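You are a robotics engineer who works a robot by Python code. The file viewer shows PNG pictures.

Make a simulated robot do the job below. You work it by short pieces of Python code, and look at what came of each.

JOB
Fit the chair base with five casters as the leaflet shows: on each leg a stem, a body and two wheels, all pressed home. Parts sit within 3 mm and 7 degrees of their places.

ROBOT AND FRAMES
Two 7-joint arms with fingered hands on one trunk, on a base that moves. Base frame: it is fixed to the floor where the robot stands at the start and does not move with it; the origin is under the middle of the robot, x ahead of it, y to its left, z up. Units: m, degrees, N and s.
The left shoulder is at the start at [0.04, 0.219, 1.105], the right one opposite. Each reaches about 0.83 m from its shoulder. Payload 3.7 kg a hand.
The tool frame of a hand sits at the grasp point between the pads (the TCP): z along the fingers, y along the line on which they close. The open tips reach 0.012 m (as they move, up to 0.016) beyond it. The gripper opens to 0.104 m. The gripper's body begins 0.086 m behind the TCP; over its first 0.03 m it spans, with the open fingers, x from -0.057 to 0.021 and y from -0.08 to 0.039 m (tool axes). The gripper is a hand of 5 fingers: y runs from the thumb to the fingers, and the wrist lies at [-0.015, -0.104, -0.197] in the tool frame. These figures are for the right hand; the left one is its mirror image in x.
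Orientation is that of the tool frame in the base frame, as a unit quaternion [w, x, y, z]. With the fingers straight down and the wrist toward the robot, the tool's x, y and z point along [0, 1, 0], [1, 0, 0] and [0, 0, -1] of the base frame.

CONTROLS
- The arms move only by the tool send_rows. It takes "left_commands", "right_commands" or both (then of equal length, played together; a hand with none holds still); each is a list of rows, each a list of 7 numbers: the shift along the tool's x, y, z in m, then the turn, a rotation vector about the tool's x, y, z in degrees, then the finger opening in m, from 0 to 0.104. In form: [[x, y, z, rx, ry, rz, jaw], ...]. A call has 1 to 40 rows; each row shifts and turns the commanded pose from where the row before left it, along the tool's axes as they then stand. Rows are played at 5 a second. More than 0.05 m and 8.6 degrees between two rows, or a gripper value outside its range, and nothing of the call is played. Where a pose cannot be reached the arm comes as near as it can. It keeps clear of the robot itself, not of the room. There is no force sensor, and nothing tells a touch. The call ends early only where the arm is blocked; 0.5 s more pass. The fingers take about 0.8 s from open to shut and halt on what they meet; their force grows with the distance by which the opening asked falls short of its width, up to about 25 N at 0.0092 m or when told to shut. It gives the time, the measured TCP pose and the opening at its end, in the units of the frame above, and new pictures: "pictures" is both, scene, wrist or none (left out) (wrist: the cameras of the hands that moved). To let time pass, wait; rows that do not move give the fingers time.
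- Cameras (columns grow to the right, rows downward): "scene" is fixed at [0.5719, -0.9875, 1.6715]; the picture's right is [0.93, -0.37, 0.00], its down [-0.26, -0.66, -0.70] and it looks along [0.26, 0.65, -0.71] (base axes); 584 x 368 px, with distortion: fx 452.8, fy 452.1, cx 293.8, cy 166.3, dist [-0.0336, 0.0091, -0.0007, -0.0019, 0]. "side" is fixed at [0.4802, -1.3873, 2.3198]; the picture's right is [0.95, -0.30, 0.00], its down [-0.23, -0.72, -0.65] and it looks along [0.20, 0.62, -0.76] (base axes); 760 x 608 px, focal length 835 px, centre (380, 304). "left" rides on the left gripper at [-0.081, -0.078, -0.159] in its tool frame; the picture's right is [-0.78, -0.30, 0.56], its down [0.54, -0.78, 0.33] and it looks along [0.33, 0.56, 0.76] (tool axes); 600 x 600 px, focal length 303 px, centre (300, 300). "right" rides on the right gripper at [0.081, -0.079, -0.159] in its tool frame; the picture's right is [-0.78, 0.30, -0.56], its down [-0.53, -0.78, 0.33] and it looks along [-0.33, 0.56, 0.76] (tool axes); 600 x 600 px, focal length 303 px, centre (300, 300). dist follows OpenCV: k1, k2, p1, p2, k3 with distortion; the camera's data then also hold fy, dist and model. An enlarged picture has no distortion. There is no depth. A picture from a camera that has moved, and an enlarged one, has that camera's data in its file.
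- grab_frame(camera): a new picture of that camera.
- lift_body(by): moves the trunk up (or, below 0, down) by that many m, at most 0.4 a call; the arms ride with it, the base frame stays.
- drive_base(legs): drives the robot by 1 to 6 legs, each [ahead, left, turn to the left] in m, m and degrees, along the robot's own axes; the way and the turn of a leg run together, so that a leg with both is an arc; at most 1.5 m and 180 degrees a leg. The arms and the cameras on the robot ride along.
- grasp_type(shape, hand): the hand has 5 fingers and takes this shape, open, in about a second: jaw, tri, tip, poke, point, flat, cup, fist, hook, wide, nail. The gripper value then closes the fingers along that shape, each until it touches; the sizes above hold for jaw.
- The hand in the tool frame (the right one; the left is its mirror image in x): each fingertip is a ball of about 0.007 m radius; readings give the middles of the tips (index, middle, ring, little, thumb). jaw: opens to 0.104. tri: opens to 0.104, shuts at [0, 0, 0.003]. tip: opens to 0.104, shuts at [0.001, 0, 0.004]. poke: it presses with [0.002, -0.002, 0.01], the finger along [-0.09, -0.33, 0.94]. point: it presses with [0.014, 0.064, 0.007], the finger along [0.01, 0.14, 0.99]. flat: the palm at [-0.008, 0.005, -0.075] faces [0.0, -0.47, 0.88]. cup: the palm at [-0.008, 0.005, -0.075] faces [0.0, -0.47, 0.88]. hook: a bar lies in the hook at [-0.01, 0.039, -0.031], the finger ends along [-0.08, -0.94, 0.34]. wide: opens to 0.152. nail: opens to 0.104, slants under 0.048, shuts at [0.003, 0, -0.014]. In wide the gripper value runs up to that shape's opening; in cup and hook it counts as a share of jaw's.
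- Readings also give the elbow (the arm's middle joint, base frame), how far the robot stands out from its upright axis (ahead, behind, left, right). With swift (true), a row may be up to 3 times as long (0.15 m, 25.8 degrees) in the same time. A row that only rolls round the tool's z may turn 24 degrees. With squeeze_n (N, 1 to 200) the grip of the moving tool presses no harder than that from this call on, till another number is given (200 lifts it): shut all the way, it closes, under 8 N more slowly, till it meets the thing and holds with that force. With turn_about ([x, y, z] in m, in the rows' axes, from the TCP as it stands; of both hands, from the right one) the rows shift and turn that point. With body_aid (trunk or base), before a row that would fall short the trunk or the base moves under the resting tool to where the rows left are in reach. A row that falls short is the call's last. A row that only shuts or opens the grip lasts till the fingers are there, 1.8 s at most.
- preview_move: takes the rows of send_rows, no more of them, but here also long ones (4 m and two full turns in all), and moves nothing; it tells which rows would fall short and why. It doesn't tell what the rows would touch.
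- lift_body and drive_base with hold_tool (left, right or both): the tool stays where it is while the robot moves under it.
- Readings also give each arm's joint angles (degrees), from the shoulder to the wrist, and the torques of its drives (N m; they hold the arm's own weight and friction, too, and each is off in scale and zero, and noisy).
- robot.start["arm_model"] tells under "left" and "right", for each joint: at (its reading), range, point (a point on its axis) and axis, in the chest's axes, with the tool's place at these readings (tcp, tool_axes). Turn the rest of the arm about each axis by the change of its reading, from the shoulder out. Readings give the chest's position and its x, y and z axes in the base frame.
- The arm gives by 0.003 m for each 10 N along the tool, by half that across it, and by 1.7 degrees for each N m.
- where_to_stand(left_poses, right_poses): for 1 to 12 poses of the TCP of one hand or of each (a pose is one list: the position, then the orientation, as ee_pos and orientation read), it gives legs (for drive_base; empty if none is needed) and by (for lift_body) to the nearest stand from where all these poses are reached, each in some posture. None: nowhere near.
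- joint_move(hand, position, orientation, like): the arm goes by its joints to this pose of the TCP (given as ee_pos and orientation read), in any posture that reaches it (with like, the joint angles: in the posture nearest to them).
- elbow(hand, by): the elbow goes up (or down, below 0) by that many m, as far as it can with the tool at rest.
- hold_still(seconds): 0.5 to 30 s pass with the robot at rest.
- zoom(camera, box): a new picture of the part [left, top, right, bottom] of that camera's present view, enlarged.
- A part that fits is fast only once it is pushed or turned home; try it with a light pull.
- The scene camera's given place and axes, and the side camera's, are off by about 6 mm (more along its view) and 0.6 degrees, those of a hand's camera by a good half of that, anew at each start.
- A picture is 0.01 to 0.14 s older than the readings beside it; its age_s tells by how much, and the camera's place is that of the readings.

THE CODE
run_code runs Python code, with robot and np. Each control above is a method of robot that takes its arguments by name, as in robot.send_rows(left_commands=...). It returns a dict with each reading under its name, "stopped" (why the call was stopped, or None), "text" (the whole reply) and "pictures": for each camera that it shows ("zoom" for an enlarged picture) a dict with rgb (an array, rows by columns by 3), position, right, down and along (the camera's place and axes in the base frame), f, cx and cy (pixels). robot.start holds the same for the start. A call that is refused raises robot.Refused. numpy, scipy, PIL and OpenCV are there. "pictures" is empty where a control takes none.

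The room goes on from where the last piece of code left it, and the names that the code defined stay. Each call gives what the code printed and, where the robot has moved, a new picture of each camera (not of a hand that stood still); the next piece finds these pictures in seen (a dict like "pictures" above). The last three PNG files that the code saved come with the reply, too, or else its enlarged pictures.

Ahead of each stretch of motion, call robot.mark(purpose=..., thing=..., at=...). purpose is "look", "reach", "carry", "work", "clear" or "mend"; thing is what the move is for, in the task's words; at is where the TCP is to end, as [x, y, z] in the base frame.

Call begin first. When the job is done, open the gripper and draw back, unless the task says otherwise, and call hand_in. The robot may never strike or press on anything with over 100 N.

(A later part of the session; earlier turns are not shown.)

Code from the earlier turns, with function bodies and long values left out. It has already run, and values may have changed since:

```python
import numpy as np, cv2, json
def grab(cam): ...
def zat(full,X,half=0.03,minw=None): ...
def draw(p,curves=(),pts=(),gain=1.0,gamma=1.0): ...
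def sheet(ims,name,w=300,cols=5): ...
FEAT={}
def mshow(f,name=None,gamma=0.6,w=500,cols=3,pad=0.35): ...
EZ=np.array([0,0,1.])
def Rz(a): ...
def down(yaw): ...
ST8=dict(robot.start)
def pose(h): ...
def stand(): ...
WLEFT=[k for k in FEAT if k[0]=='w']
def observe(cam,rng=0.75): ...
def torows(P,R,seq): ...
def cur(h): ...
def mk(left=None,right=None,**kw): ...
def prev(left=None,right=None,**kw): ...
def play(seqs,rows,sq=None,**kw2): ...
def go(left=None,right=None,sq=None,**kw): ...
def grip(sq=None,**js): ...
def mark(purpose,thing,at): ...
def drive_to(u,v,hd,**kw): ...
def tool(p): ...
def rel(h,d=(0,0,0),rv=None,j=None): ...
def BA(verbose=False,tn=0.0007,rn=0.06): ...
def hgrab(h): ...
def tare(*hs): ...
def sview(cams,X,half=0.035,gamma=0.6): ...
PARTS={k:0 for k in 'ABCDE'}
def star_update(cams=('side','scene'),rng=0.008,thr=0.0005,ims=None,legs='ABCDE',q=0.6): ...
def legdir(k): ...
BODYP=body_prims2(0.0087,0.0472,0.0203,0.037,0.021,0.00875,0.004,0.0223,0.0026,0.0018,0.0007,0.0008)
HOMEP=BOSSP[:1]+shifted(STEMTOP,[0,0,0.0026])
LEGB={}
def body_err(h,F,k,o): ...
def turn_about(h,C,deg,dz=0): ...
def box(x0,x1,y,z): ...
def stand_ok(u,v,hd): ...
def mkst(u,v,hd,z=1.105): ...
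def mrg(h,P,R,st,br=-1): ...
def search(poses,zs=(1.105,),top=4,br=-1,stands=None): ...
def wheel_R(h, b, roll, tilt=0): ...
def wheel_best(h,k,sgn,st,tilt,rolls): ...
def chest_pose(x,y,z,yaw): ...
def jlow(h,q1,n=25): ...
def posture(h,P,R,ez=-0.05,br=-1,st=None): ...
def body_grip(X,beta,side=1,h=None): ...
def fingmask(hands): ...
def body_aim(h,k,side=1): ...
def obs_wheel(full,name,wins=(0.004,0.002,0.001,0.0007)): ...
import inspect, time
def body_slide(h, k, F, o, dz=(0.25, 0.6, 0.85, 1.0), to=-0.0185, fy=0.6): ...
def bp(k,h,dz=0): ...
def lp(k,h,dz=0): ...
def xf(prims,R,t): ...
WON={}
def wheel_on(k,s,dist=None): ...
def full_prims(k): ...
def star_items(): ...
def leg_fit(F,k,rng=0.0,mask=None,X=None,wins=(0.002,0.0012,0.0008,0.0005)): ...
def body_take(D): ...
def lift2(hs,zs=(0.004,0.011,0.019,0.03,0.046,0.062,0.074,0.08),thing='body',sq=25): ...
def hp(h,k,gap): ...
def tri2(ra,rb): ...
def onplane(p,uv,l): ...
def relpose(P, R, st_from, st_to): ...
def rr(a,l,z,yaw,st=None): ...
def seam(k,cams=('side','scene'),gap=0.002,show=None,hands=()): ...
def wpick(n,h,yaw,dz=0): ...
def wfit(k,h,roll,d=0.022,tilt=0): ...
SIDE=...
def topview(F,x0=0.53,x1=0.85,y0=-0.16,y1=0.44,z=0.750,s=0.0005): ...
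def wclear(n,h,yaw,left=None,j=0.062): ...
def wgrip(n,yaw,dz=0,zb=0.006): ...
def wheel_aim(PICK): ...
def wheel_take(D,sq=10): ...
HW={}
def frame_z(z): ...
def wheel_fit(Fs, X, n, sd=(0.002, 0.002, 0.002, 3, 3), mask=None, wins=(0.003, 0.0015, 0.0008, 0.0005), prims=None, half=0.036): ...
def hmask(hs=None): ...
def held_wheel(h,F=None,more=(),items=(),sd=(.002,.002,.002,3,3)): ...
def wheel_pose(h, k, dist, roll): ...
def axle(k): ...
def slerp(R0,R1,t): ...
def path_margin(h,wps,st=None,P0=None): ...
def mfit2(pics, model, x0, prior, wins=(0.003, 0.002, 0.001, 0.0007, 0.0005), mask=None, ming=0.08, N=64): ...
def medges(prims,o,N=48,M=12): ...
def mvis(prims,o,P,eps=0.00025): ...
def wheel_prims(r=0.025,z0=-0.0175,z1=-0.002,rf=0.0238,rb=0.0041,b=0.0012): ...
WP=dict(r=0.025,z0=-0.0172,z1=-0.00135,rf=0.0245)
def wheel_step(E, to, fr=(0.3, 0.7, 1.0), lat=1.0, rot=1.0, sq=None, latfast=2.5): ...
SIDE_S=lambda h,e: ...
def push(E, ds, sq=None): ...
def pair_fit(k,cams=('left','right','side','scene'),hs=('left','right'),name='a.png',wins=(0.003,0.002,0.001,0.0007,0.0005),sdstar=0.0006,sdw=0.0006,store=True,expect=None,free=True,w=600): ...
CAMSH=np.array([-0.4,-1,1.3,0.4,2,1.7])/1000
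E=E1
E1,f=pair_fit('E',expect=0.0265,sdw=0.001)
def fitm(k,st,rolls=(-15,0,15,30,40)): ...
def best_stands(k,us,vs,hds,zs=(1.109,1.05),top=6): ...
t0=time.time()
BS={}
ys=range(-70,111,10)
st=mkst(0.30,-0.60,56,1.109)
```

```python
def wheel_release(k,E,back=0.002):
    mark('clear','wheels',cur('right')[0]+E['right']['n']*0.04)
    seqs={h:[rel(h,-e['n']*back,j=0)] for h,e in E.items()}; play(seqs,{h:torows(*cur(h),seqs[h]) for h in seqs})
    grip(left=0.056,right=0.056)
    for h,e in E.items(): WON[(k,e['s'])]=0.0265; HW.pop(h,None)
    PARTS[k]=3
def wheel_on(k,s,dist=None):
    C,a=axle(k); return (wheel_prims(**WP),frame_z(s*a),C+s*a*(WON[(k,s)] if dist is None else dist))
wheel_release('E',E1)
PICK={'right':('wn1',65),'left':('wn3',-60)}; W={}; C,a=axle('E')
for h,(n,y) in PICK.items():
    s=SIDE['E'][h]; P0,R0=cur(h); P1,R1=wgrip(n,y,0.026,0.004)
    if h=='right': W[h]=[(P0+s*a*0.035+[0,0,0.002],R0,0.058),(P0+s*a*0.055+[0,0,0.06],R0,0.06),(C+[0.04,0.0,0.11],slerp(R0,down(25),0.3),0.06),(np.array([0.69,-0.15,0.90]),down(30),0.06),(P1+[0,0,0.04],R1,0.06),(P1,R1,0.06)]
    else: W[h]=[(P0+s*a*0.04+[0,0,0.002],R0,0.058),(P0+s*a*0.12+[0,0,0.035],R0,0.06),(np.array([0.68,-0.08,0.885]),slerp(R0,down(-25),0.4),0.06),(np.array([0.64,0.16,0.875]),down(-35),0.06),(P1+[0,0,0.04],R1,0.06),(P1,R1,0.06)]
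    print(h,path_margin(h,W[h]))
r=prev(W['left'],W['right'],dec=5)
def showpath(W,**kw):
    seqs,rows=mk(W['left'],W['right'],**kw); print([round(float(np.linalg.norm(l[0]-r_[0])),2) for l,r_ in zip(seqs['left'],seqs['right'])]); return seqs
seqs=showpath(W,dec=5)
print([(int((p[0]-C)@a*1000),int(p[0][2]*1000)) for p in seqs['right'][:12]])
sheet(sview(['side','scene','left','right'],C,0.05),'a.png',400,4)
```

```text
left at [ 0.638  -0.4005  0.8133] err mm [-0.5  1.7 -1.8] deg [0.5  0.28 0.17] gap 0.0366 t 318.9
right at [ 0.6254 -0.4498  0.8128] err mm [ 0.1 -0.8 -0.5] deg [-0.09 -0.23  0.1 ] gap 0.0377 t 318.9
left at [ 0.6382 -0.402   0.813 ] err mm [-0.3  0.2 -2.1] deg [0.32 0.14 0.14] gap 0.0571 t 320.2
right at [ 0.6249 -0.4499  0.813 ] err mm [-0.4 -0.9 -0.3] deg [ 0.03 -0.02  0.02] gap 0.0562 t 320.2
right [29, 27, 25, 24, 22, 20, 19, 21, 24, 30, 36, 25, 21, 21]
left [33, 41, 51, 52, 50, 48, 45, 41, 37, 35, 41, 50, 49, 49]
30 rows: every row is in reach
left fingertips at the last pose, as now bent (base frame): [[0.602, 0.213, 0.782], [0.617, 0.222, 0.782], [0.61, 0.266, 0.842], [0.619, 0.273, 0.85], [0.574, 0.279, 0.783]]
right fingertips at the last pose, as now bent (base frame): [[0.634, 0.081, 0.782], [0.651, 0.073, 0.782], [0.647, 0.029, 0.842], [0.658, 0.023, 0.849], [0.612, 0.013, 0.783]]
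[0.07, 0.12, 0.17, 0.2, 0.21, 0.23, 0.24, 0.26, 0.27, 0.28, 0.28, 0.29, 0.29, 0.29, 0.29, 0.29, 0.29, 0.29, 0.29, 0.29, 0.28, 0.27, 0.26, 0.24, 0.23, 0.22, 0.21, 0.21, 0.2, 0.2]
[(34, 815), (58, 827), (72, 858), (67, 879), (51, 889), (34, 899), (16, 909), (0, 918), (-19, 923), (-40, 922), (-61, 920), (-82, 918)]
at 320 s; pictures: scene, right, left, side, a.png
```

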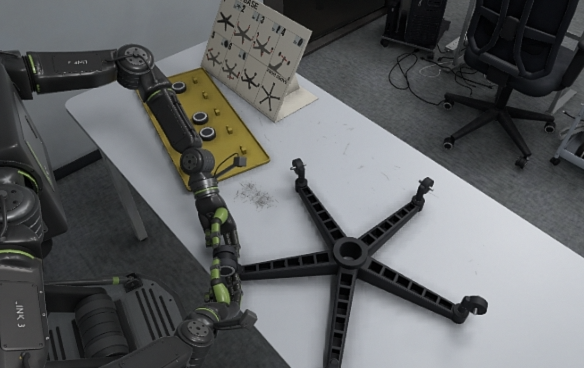

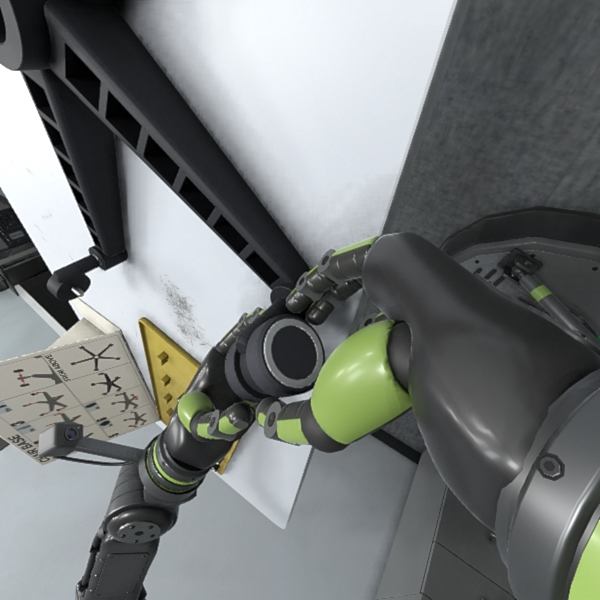

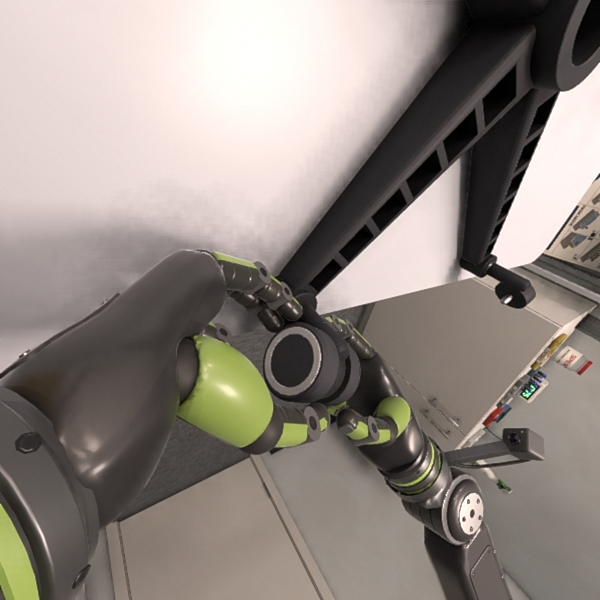

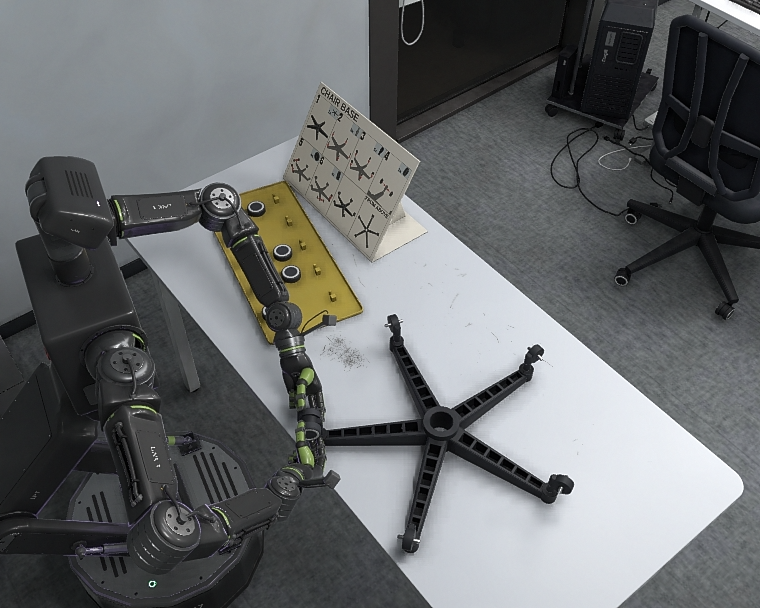

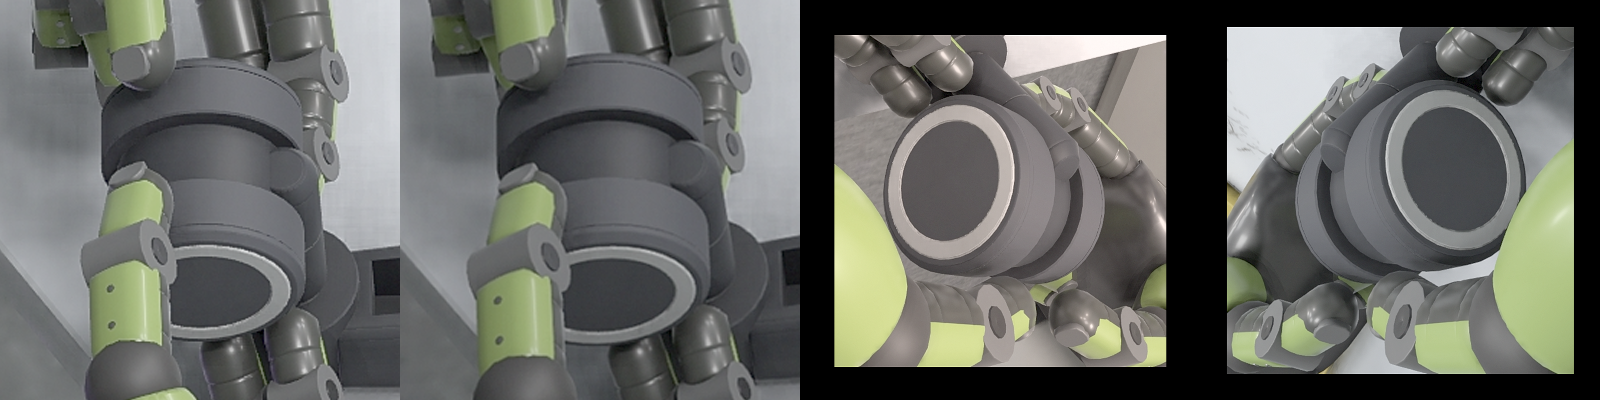

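```python
mark('reach','wheels',wgrip(*PICK['right'])[0]); go(W['left'],W['right'],dec=5)
D=wheel_aim(PICK)
def leg_check(k,cams=('side','scene'),name=None,w=400):
    # seats of both wheels on a finished leg, from cameras that see it
    C,a=axle(k); X0=FEAT['h'+k]; pics=[p for p in(zat(hgrab(c) if c in('left','right') else grab(c),C-[0,0,0.008],0.055) for c in cams) if p is not None]
    base=[HOMEP[0]]; wpr=wheel_prims(**WP)
    def model(x):
        Rb=Rz(LEGB[k][0]+x[2]); o=X0+[x[0],x[1],0]; pr=xf(base,np.eye(3),o)+xf(BODYP,Rb,o+[0,0,0.0023+x[3]]); C1=o+[0,0,0.0023+x[3]]+Rb@[0.0203,0,0.037]
        for i,s in enumerate((-1,1)): pr=pr+xf(wpr,frame_z(s*Rb[:,1]),C1+s*Rb[:,1]*(0.0265+x[4+i]))
        return pr,[np.zeros(3)]*len(pics)
    f=mfit2(pics,model,np.zeros(6),[.002,.002,2,.002,.003,.003],N=48); x=f['x']
    print(k,'leg shift',(x[:2]*1000).round(1),'yaw off radial',round((LEGB[k][0]+x[2]-legdir(k)+180)%360-180,1),'body lift',round(x[3]*1000,1),'wheel rings',(26.5+x[4:]*1000).round(1),f['n'],f['N'])
    return mshow(f,w=w,pad=0.15,gamma=0.5),f
ims,f=leg_check('E')
for h in PICK:
    P,R=pose(h); ims.append(draw(zat(grab(h),P+R@[0,0,0.02],0.055),gamma=0.6))
sheet(ims,'a.png',400,4)
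```

```text
left at [0.5914 0.2477 0.7857] err mm [-1.4  0.4 -0.2] deg [0.3  0.2  0.13] gap 0.0594 t 327.5
right at [0.6268 0.0462 0.7858] err mm [-1.   0.7 -0.1] deg [-0.27 -0.17 -0.18] gap 0.0586 t 327.5
right wn0(-0.1,-0.1) wn1(-0.2,-0.5) wn2(0.2,-0.9) wn3(0.3,-1.4)
left wn1(-0.6,-0.2) wn2(-0.7,0.1) wn3(-1.2,0.3) wf4(-1.2,0.5)
right wn1 tips [[9.2, 37.5, 3.7], [-8.3, 37.5, 3.8], [0.5, -38.2, 3.2]] move [  1.5  -0.6 -26.6]
left wn3 tips [[-9.2, 36.3, 3.8], [9.6, 36.4, 4.5], [-0.6, -37.0, 1.9]] move [  0.2   0.2 -28.1]
E leg shift [0.7 0.1] yaw off radial 1.0 body lift -0.2 wheel rings [26.7 26.6] [339, 334] [405, 402]
at 327 s; pictures: scene, right, left, side, a.png
```

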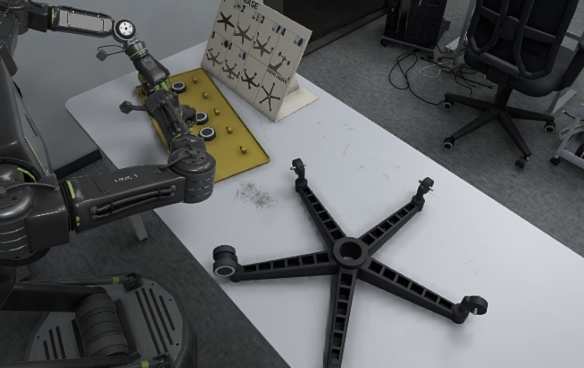

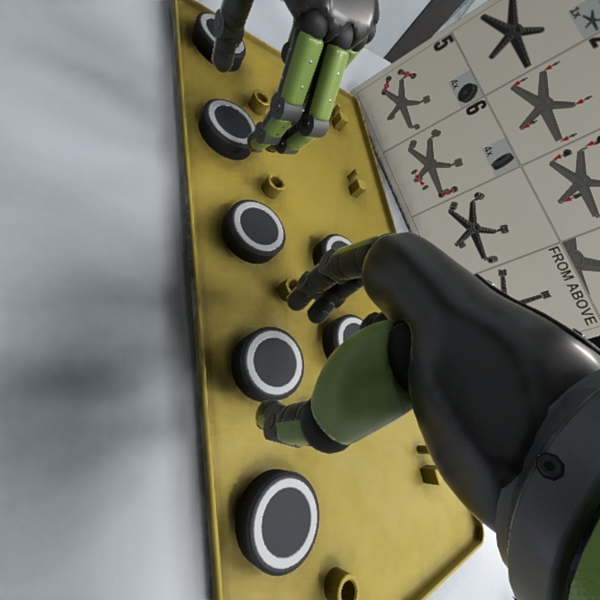

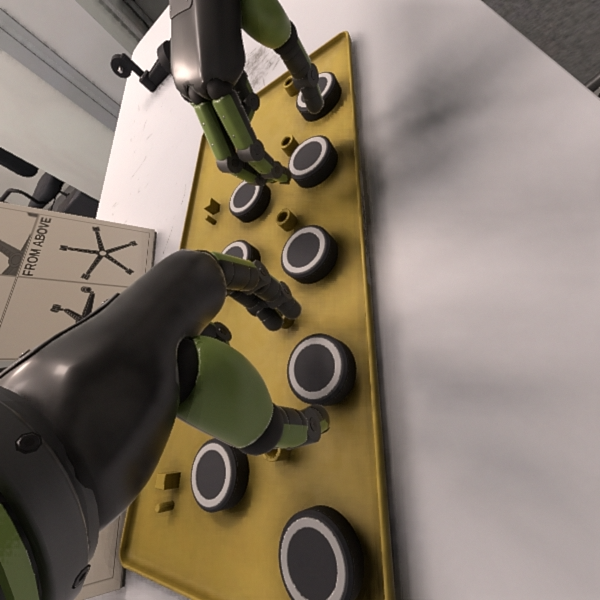

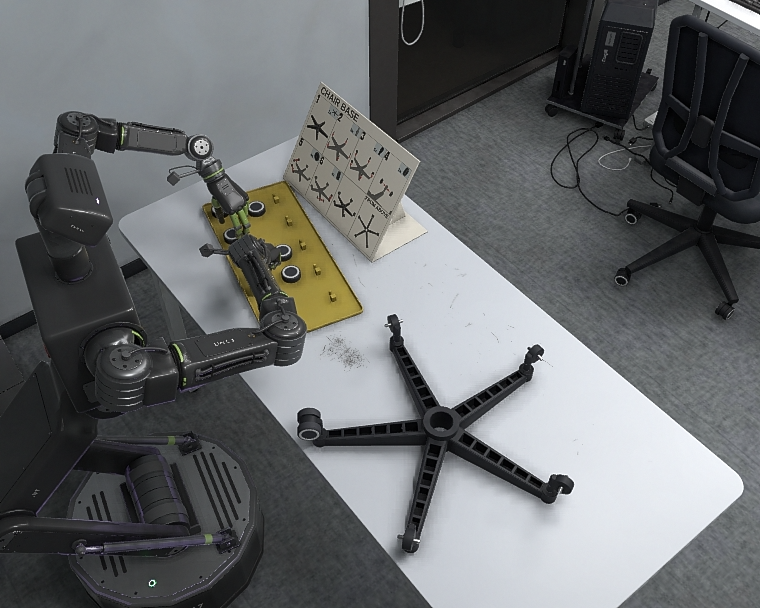

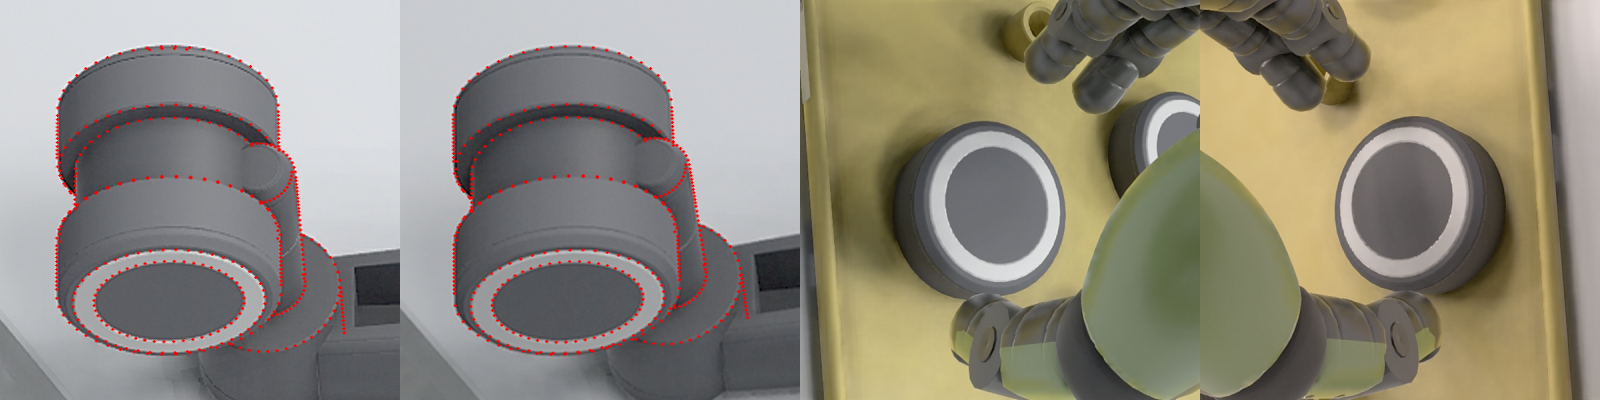

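```python
def wheel_aim(PICK):
    Fs={h:hgrab(h) for h in PICK}
    for h in PICK: observe(h,0.33)
    BA(); D={}
    for h,(n,y) in PICK.items():
        P,R=tool(Fs[h]); D[h]=wgrip(n,y,0,0.0037)[0]-P; print(h,n,'move',(D[h]*1000).round(1))
    return D
def take_pair(PICK,D):
    wheel_take(D)
    for h,(n,y) in PICK.items(): WLEFT.remove(n); HW.pop(h,None)
    if all(0.036<ST8[h+'_finger_gap']<0.05 for h in PICK):
        lift2(list(PICK),zs=(0.003,0.010,0.022,0.036,0.044),thing='wheels',sq=24); ims=[]
        for h in PICK: ims+=mshow(held_wheel(h),w=400,pad=0.15)
        sheet(ims,'a.png',400,2); return True
D['left'][2]+=0.0007
take_pair(PICK,D)
SA=(0.30,-0.62,56); S2=mkst(*SA,1.109); S1=stand(); ROLL={'left':0,'right':33}; C,a=axle('A'); W1={};W2={}
for h in('left','right'):
    s=SIDE['A'][h]; P0,R0=cur(h); P1,R1=wheel_pose(h,'A',0.046,ROLL[h]); tr=lambda P,R:relpose(P,R,S2,S1); Rf=tr(P1,R1)[1]
    if h=='right':
        Rm=slerp(down(35),Rf,0.55); W1[h]=[(P0+[0.02,-0.04,0.06],down(58),0),(rr(0.46,-0.02,0.91,0)[0],slerp(down(40),Rf,0.2),0),(rr(0.47,-0.19,0.93,0)[0],Rm,0)]
        W2[h]=[(P1+s*a*0.03+[0,0,0.06],R1,0),(P1+s*a*0.024+[0,0,0.004],R1,0),(P1,R1,0)]
    else:
        Rm=slerp(down(-25),Rf,0.6); W1[h]=[(P0+[0.01,-0.02,0.05],down(-52),0),(rr(0.42,0.24,0.89,0)[0],slerp(down(-35),Rf,0.2),0),(rr(0.40,0.07,0.89,0)[0],Rm,0)]
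        W2[h]=[(P1+s*a*0.09+[0,0,0.03],R1,0),(P1+s*a*0.035+[0,0,0.002],R1,0),(P1,R1,0)]
    Wall=W1[h]+[tr(P,R)+(0,) for P,R,j in W2[h]]; print(h,path_margin(h,Wall)); W[h]=Wall
r=prev(W1['left'],W1['right']); showpath(W1); r2=prev(W['left'],W['right'])
```

```text
right at [0.6297 0.0459 0.7597] err mm [0.4 1.  0.4] deg [-0.27 -0.17 -0.18] gap 0.0451 t 329.8
left at [0.5922 0.2481 0.7591] err mm [-0.8  0.6  0.6] deg [0.19 0.17 0.13] gap 0.0446 t 329.8
right [[8.9, 29.4, 4.0], [-9.0, 29.0, 4.3], [0.0, -29.7, 3.0]]
left [[-8.4, 29.2, 4.1], [8.6, 30.1, 3.8], [0.2, -29.6, 2.3]]
right at [0.6277 0.0443 0.8039] err mm [-1.6 -0.6  0.6] deg [-0.16 -0.2  -0.18] gap 0.0397 t 331.2
left at [0.5911 0.2481 0.8023] err mm [-1.9  0.6 -0.2] deg [0.19 0.17 0.13] gap 0.0391 t 331.2
right ring centre in tool [ 2.15  0.37 -4.71] tilt [-0.11  0.48] 124 149 sd [0.22 0.11 0.39] [0.32 0.43]
left ring centre in tool [ 0.38 -0.07 -4.95] tilt [0.8  1.26] 116 151 sd [0.26 0.09 0.4 ] [0.31 0.42]
left [50, 43, 36, 30, 27, 23, 19, 15, 12, 11, 11, 19, 29, 33]
right [24, 29, 39, 40, 40, 44, 49, 42, 36, 30, 24, 23, 26, 27]
20 rows: every row is in reach
left fingertips at the last pose, as now bent (base frame): [[0.652, -0.076, 0.873], [0.638, -0.072, 0.863], [0.601, -0.017, 0.905], [0.591, -0.011, 0.901], [0.61, -0.094, 0.908]]
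right fingertips at the last pose, as now bent (base frame): [[0.755, -0.308, 0.917], [0.754, -0.324, 0.907], [0.775, -0.378, 0.962], [0.777, -0.39, 0.958], [0.711, -0.337, 0.944]]
[0.21, 0.2, 0.2, 0.2, 0.2, 0.2, 0.21, 0.21, 0.22, 0.22, 0.23, 0.24, 0.24, 0.25, 0.25, 0.26, 0.26, 0.27, 0.27, 0.27]
31 rows: every row is in reach
left fingertips at the last pose, as now bent (base frame): [[0.684, -0.29, 0.785], [0.671, -0.302, 0.785], [0.611, -0.264, 0.819], [0.599, -0.269, 0.82], [0.678, -0.296, 0.842]]
right fingertips at the last pose, as now bent (base frame): [[0.747, -0.334, 0.795], [0.735, -0.346, 0.786], [0.763, -0.417, 0.806], [0.759, -0.427, 0.8], [0.72, -0.362, 0.839]]
at 331 s; pictures: scene, right, left, side, a.png
```

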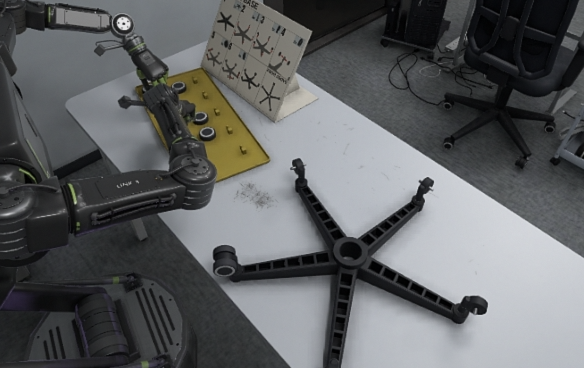

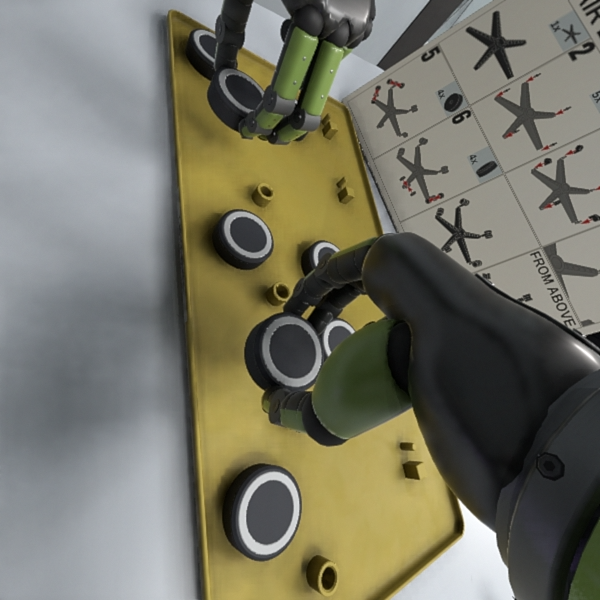

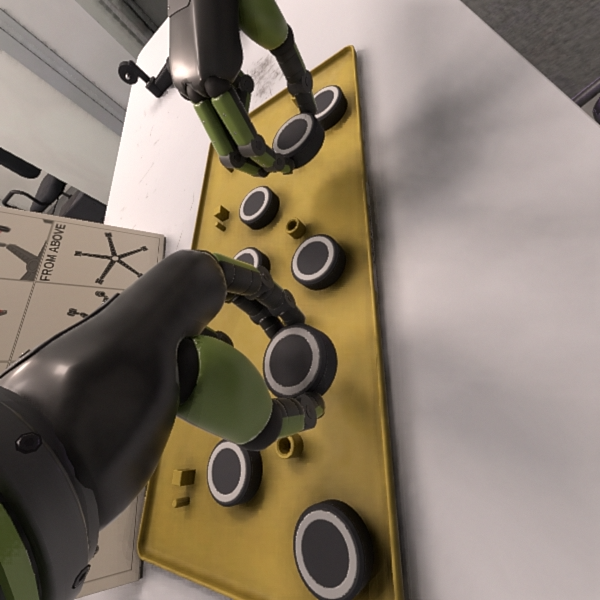

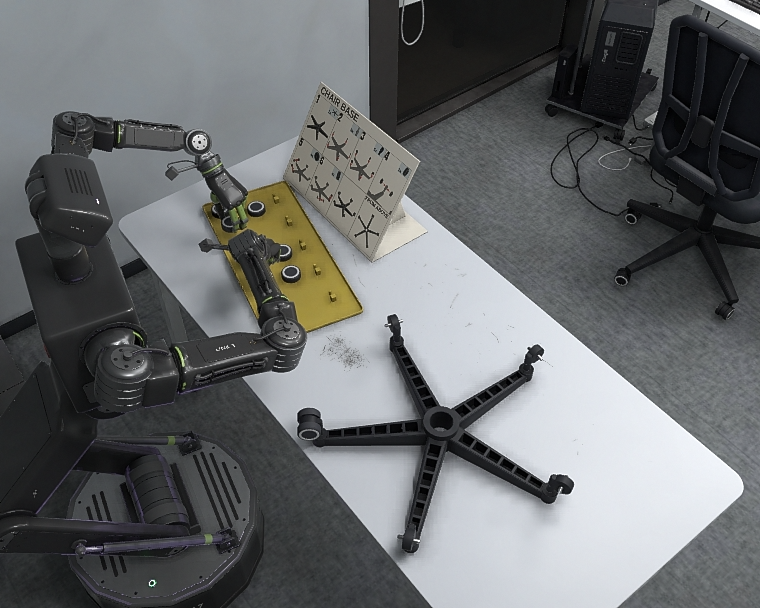

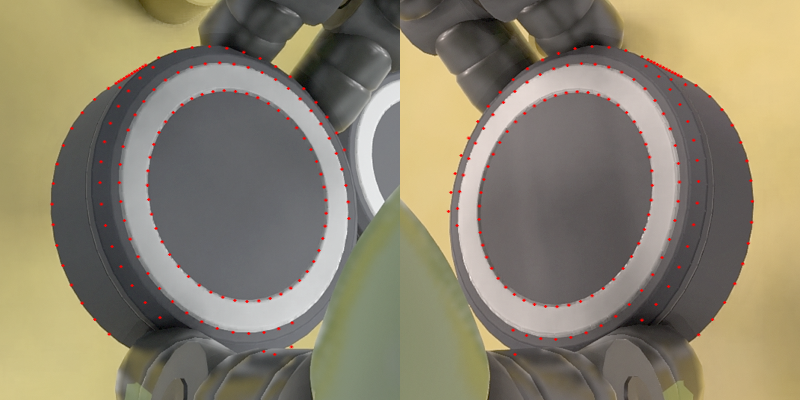

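```python
W1['left'][1]=(rr(0.47,0.25,0.885,0)[0],)+W1['left'][1][1:]; W1['left'][2]=(rr(0.46,0.07,0.885,0)[0],)+W1['left'][2][1:]
print(path_margin('left',W1['left']+[relpose(P,R,S2,S1)+(0,) for P,R,j in W2['left']]))
r=prev(W1['left'],W1['right'])
def last_leg(k,ROLL,hi={'left':0.03,'right':0.06},out={'left':0.08,'right':0.03}):
    C,a=axle(k); W={}
    for h in('left','right'):
        s=SIDE[k][h]; P1,R1=wheel_pose(h,k,0.045,ROLL[h]); W[h]=[(P1+s*a*out[h]+[0,0,hi[h]],R1,0),(P1+s*a*0.024+[0,0,0.003],R1,0),(P1,R1,0)]
        print(h,path_margin(h,W[h]))
    r=prev(W['left'],W['right'],dec=6); seqs=showpath(W,dec=6)
    for h in W: print(h,[(int((p[0]-C)@a*SIDE[k][h]*1000),int((p[0]-C)@np.cross(a,EZ)*1000),int(p[0][2]*1000)) for p in seqs[h]])
    return W,'every row' in r['text']
if 'every row' in r['text']:
    mark('carry','wheels',wheel_pose('right','A',0.0265,33)[0]); go(W1['left'],W1['right']); drive_to(*SA)
    star_update(('side','scene'),rng=0.003,q=0.55); ims=[]
    for h in('left','right'): ims+=mshow(held_wheel(h),w=300,pad=0.15)
    sheet(ims,'a.png',300,2); W,ok=last_leg('A',ROLL)
```

```text
[50, 45, 43, 42, 39, 36, 32, 28, 21, 16, 13, 19, 29, 33]
20 rows: every row is in reach
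left fingertips at the last pose, as now bent (base frame): [[0.712, -0.067, 0.868], [0.698, -0.063, 0.858], [0.66, -0.009, 0.9], [0.65, -0.002, 0.896], [0.67, -0.086, 0.903]]
right fingertips at the last pose, as now bent (base frame): [[0.755, -0.308, 0.917], [0.754, -0.324, 0.907], [0.775, -0.378, 0.962], [0.777, -0.39, 0.958], [0.711, -0.337, 0.944]]
left at [ 0.6871 -0.0715  0.8839] err mm [-0.5  0.4 -1.1] deg [0.28 0.16 0.1 ] gap 0.0388 t 336.3
right at [ 0.7345 -0.3259  0.9302] err mm [-0.5  1.9  0.2] deg [-0.   -0.17  0.25] gap 0.0397 t 336.3
stand uv [ 0.3    -0.6179  1.1047] 55.5
side A [ 0.3 -0.1] 207 325  | side B [-0.1  0.6] 160 317 x | side C [0.4 0.1] 222 300  | side D [0.2 0.2] 180 275  | side E [ 0.8 -0.2] 189 407 x | scene A [ 0.2 -0. ] 181 319  | scene B [0.5 3.3] 122 320 x | scene C [0.4 0.2] 220 300  | scene E [ 0.6 -0.3] 198 402 x | 
star moved [0.3 0.3 0.4 0.4 0.3] turn 0.01 resid [0.2 0.1 0.2 0.1 0.1]
left ring centre in tool [ 0.96  0.66 -3.83] tilt [0.62 0.75] 130 151 sd [0.18 0.18 0.42] [0.34 0.39]
right ring centre in tool [ 2.11  0.21 -4.42] tilt [-0.18  0.55] 135 152 sd [0.15 0.06 0.41] [0.32 0.42]
left [28, 26, 23, 20, 18, 17, 15, 14, 14, 15, 20, 27, 31, 33]
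right [43, 42, 38, 37, 34, 31, 29, 26, 24, 23, 23, 25, 27, 28]
15 rows: every row is in reach
left fingertips at the last pose, as now bent (base frame): [[0.852, -0.21, 0.788], [0.853, -0.227, 0.788], [0.784, -0.246, 0.821], [0.78, -0.258, 0.822], [0.852, -0.218, 0.845]]
right fingertips at the last pose, as now bent (base frame): [[0.926, -0.192, 0.795], [0.927, -0.207, 0.785], [0.997, -0.234, 0.804], [1.003, -0.245, 0.799], [0.929, -0.231, 0.837]]
[0.26, 0.25, 0.24, 0.23, 0.23, 0.22, 0.21, 0.2, 0.2, 0.18, 0.16, 0.13, 0.1, 0.09, 0.08]
left [(187, 162, 883), (181, 148, 879), (174, 129, 875), (166, 111, 871), (158, 92, 867), (151, 74, 862), (143, 55, 858), (135, 36, 854), (127, 18, 849), (114, 5, 842), (92, 1, 832), (70, 0, 823), (54, 0, 819), (44, 0, 816), (41, 0, 815)]
right [(24, 13, 928), (28, 12, 923), (34, 10, 916), (40, 8, 910), (45, 6, 903), (51, 4, 896), (57, 2, 889), (62, 0, 882), (67, 0, 871), (67, -1, 853), (62, -1, 835), (54, -1, 824), (47, -1, 818), (42, -1, 815), (40, -1, 814)]
at 339 s; pictures: scene, right, left, side, a.png
```

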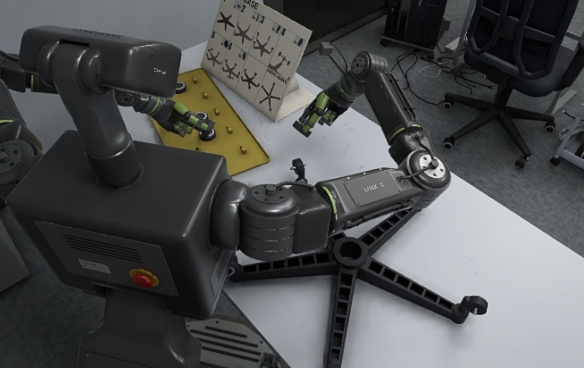

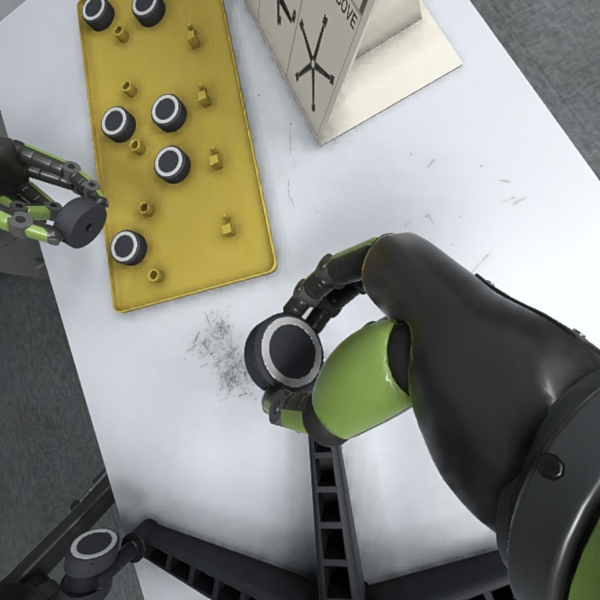

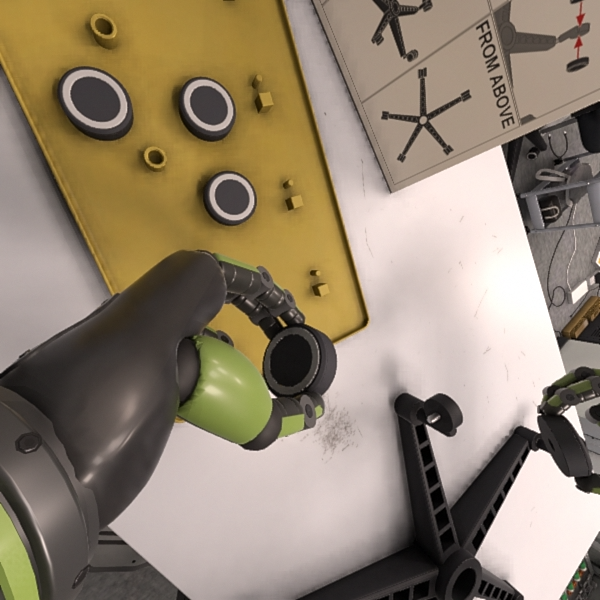

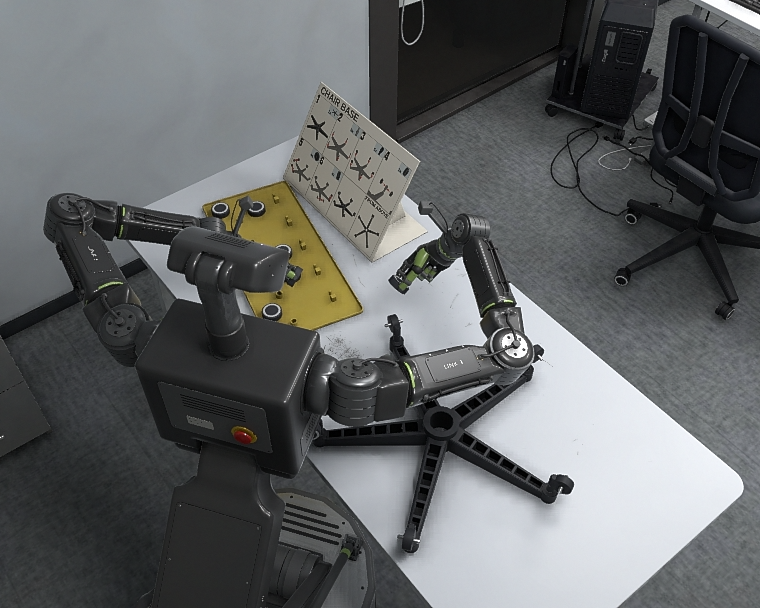

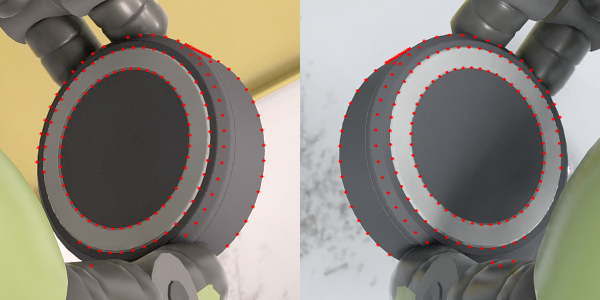

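```python
mark('carry','wheels',W['right'][-1][0]); go(W['left'],W['right'],dec=6)
print(ST8['left_elbow'],ST8['right_elbow'],ST8['left_joint angles'],ST8['right_joint angles'])
CAMSH[:]=0; E,f=pair_fit('A',cams=('left','right'),expect=0.045,wins=(0.004,0.003,0.002,0.001,0.0007,0.0005))
```

```text
left at [ 0.8487 -0.2177  0.8164] err mm [-0.4 -0.5  0.7] deg [-0.15 -0.01 -0.31] gap 0.0385 t 342.7
right at [ 0.9305 -0.2146  0.813 ] err mm [-0.4  1.1 -1.1] deg [-0.02  0.11 -0.17] gap 0.0393 t 342.7
[0.3935, -0.2918, 0.7944] [0.9721, -0.5122, 0.9678] [8.3, -3.3, -42.5, 111.6, 11.5, -68.0, 171.7] [54.6, 41.7, -61.1, 51.1, 125.4, -91.3, 34.6]
cams [ 1.3 -0.8  0.3 -1.8 -0.1  1.7] star [ 0.1  0.2 -0.1] -0.2 [248, 241] [285, 269] [0.88, 0.88]
left ring at 43.5 mm bore off (radial,up) [-2.   2.3] tilt [-0.3  0.3] in tool [ 1.5  0.5 -3.3] [0.5 0.3]
right ring at 42.3 mm bore off (radial,up) [0.8 0.2] tilt [ 0.8 -0.3] in tool [ 2.3  0.5 -3.8] [ 0.5 -0.1]
at 343 s; pictures: scene, right, left, side, a.png
```

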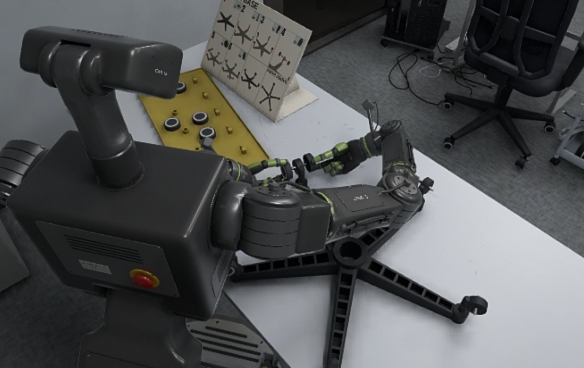

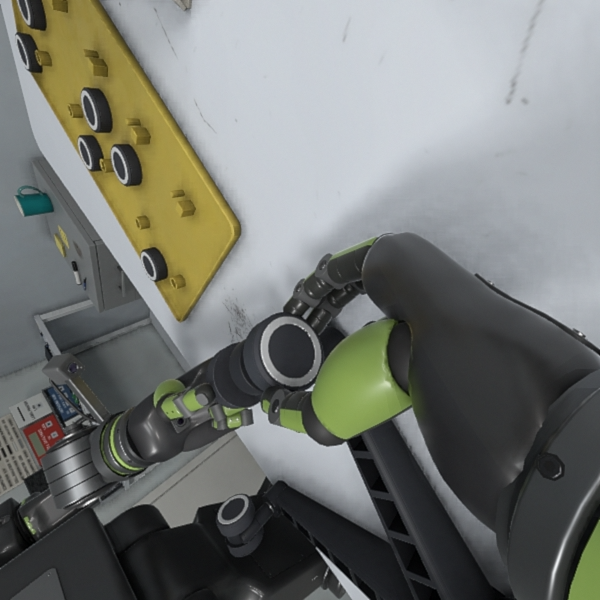

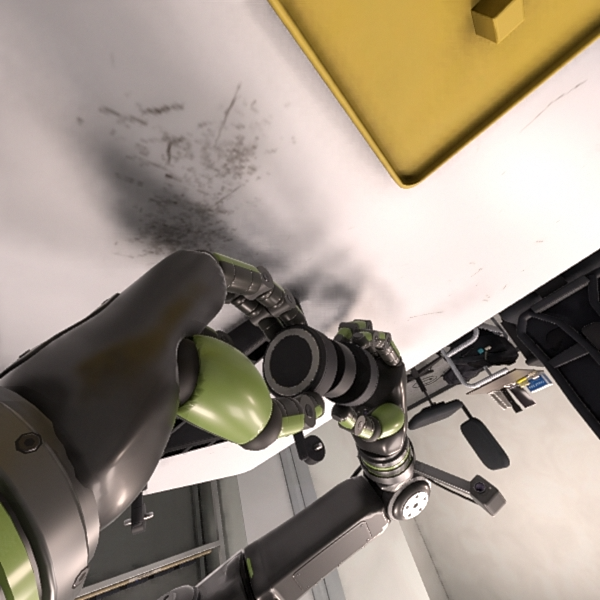

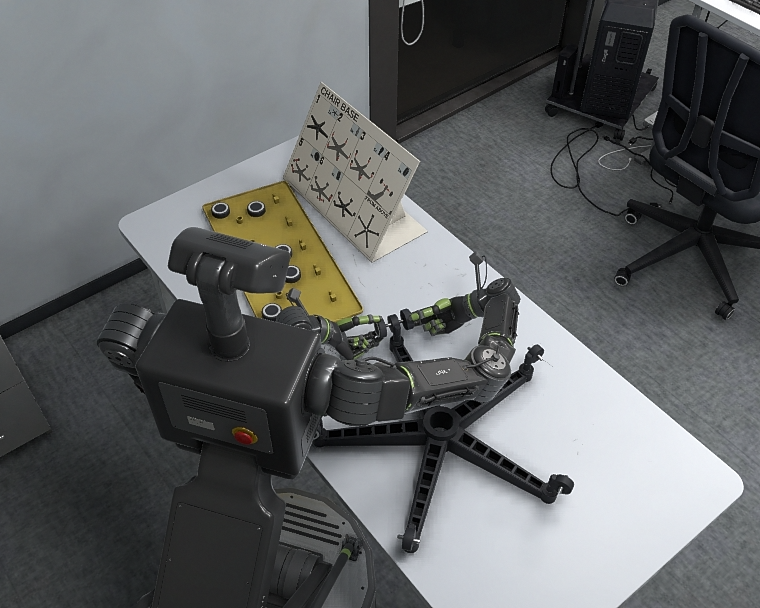

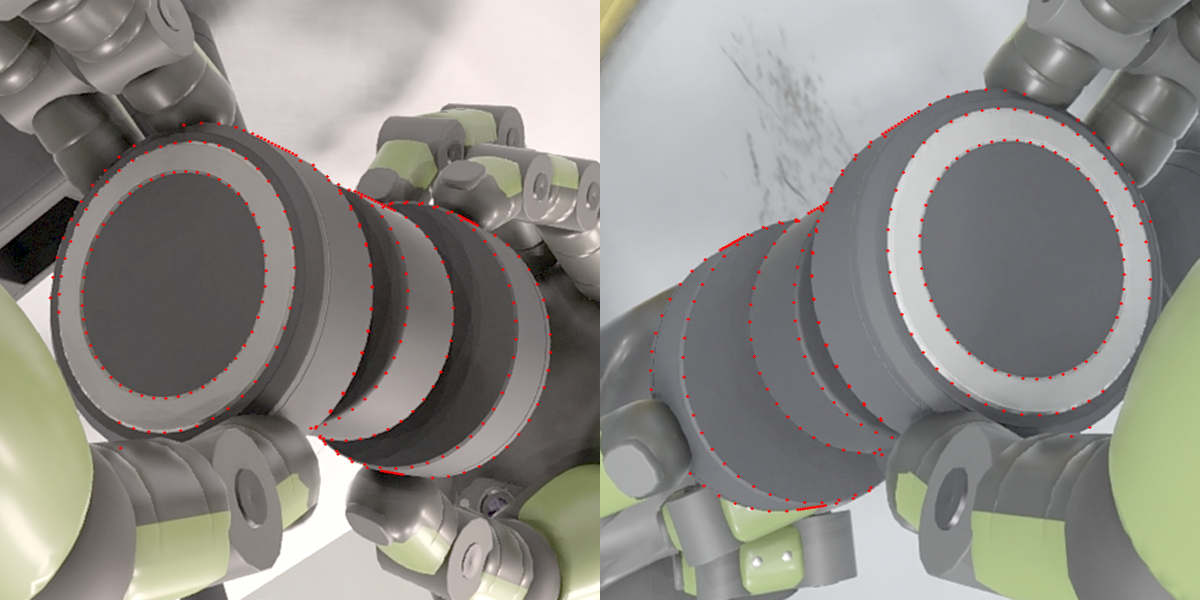

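```python
E,f=pair_fit('A',name='b.png',w=450)
r=prev([rel('left',-E['left']['n']*0.03,j=0)],[rel('right',-E['right']['n']*0.03,j=0)])
if 'every row' in r['text']:
    tare('left','right'); wheel_step(E,0.0408); E,f=pair_fit('A',w=450); print(ST8['left_elbow'],ST8['left_joint angles'])
```

```text
cams [ 1.  -0.8  0.4 -1.5 -0.2  1.7] star [ 0.4  0.1 -0.1] 0.1 [253, 244, 397, 392] [287, 270, 540, 535] [0.79]
left ring at 43.8 mm bore off (radial,up) [-1.7  2.3] tilt [-0.7  0.5] in tool [ 1.6  0.5 -3.1] [ 0.6 -0.1]
right ring at 42.3 mm bore off (radial,up) [0.7 0.2] tilt [0.8 0.1] in tool [ 2.2  0.6 -3.7] [ 0.5 -0.2]
2 rows: every row is in reach
left fingertips at the last pose, as now bent (base frame): [[0.882, -0.208, 0.788], [0.883, -0.225, 0.788], [0.814, -0.245, 0.821], [0.809, -0.256, 0.822], [0.882, -0.216, 0.845]]
right fingertips at the last pose, as now bent (base frame): [[0.896, -0.193, 0.795], [0.897, -0.209, 0.786], [0.968, -0.236, 0.804], [0.973, -0.247, 0.799], [0.899, -0.232, 0.838]]
left at [ 0.8539 -0.2169  0.8131] err mm [ 1.9 -1.4 -0.2] deg [0.06 0.01 0.11] gap 0.0385 t 343.8
right at [ 0.9298 -0.2146  0.813 ] err mm [ 0.5  1.8 -0.7] deg [ 0.08 -0.09 -0.11] gap 0.0393 t 343.8
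left push 0.8 N, side (radial,up) [-0.   0.4]
right push 0.6 N, side (radial,up) [-0.1 -0.2]
cams [ 0.9 -0.1  1.6 -1.4 -0.1  2.4] star [ 0.4  0.1 -0.2] 0.1 [242, 244, 395, 397] [275, 265, 537, 528] [0.8]
left ring at 40.1 mm bore off (radial,up) [ 0.2 -0.3] tilt [-0.3 -0.4] in tool [ 1.5  0.5 -3.2] [ 0.5 -0.1]
right ring at 41.3 mm bore off (radial,up) [0.5 0.7] tilt [ 0.4 -0.2] in tool [ 2.2  0.6 -3.5] [ 0.7 -0.2]
[0.3967, -0.2929, 0.7939] [8.0, -3.8, -42.4, 110.5, 10.3, -66.5, 171.9]
at 344 s; pictures: scene, left, side, b.png, a.png
```

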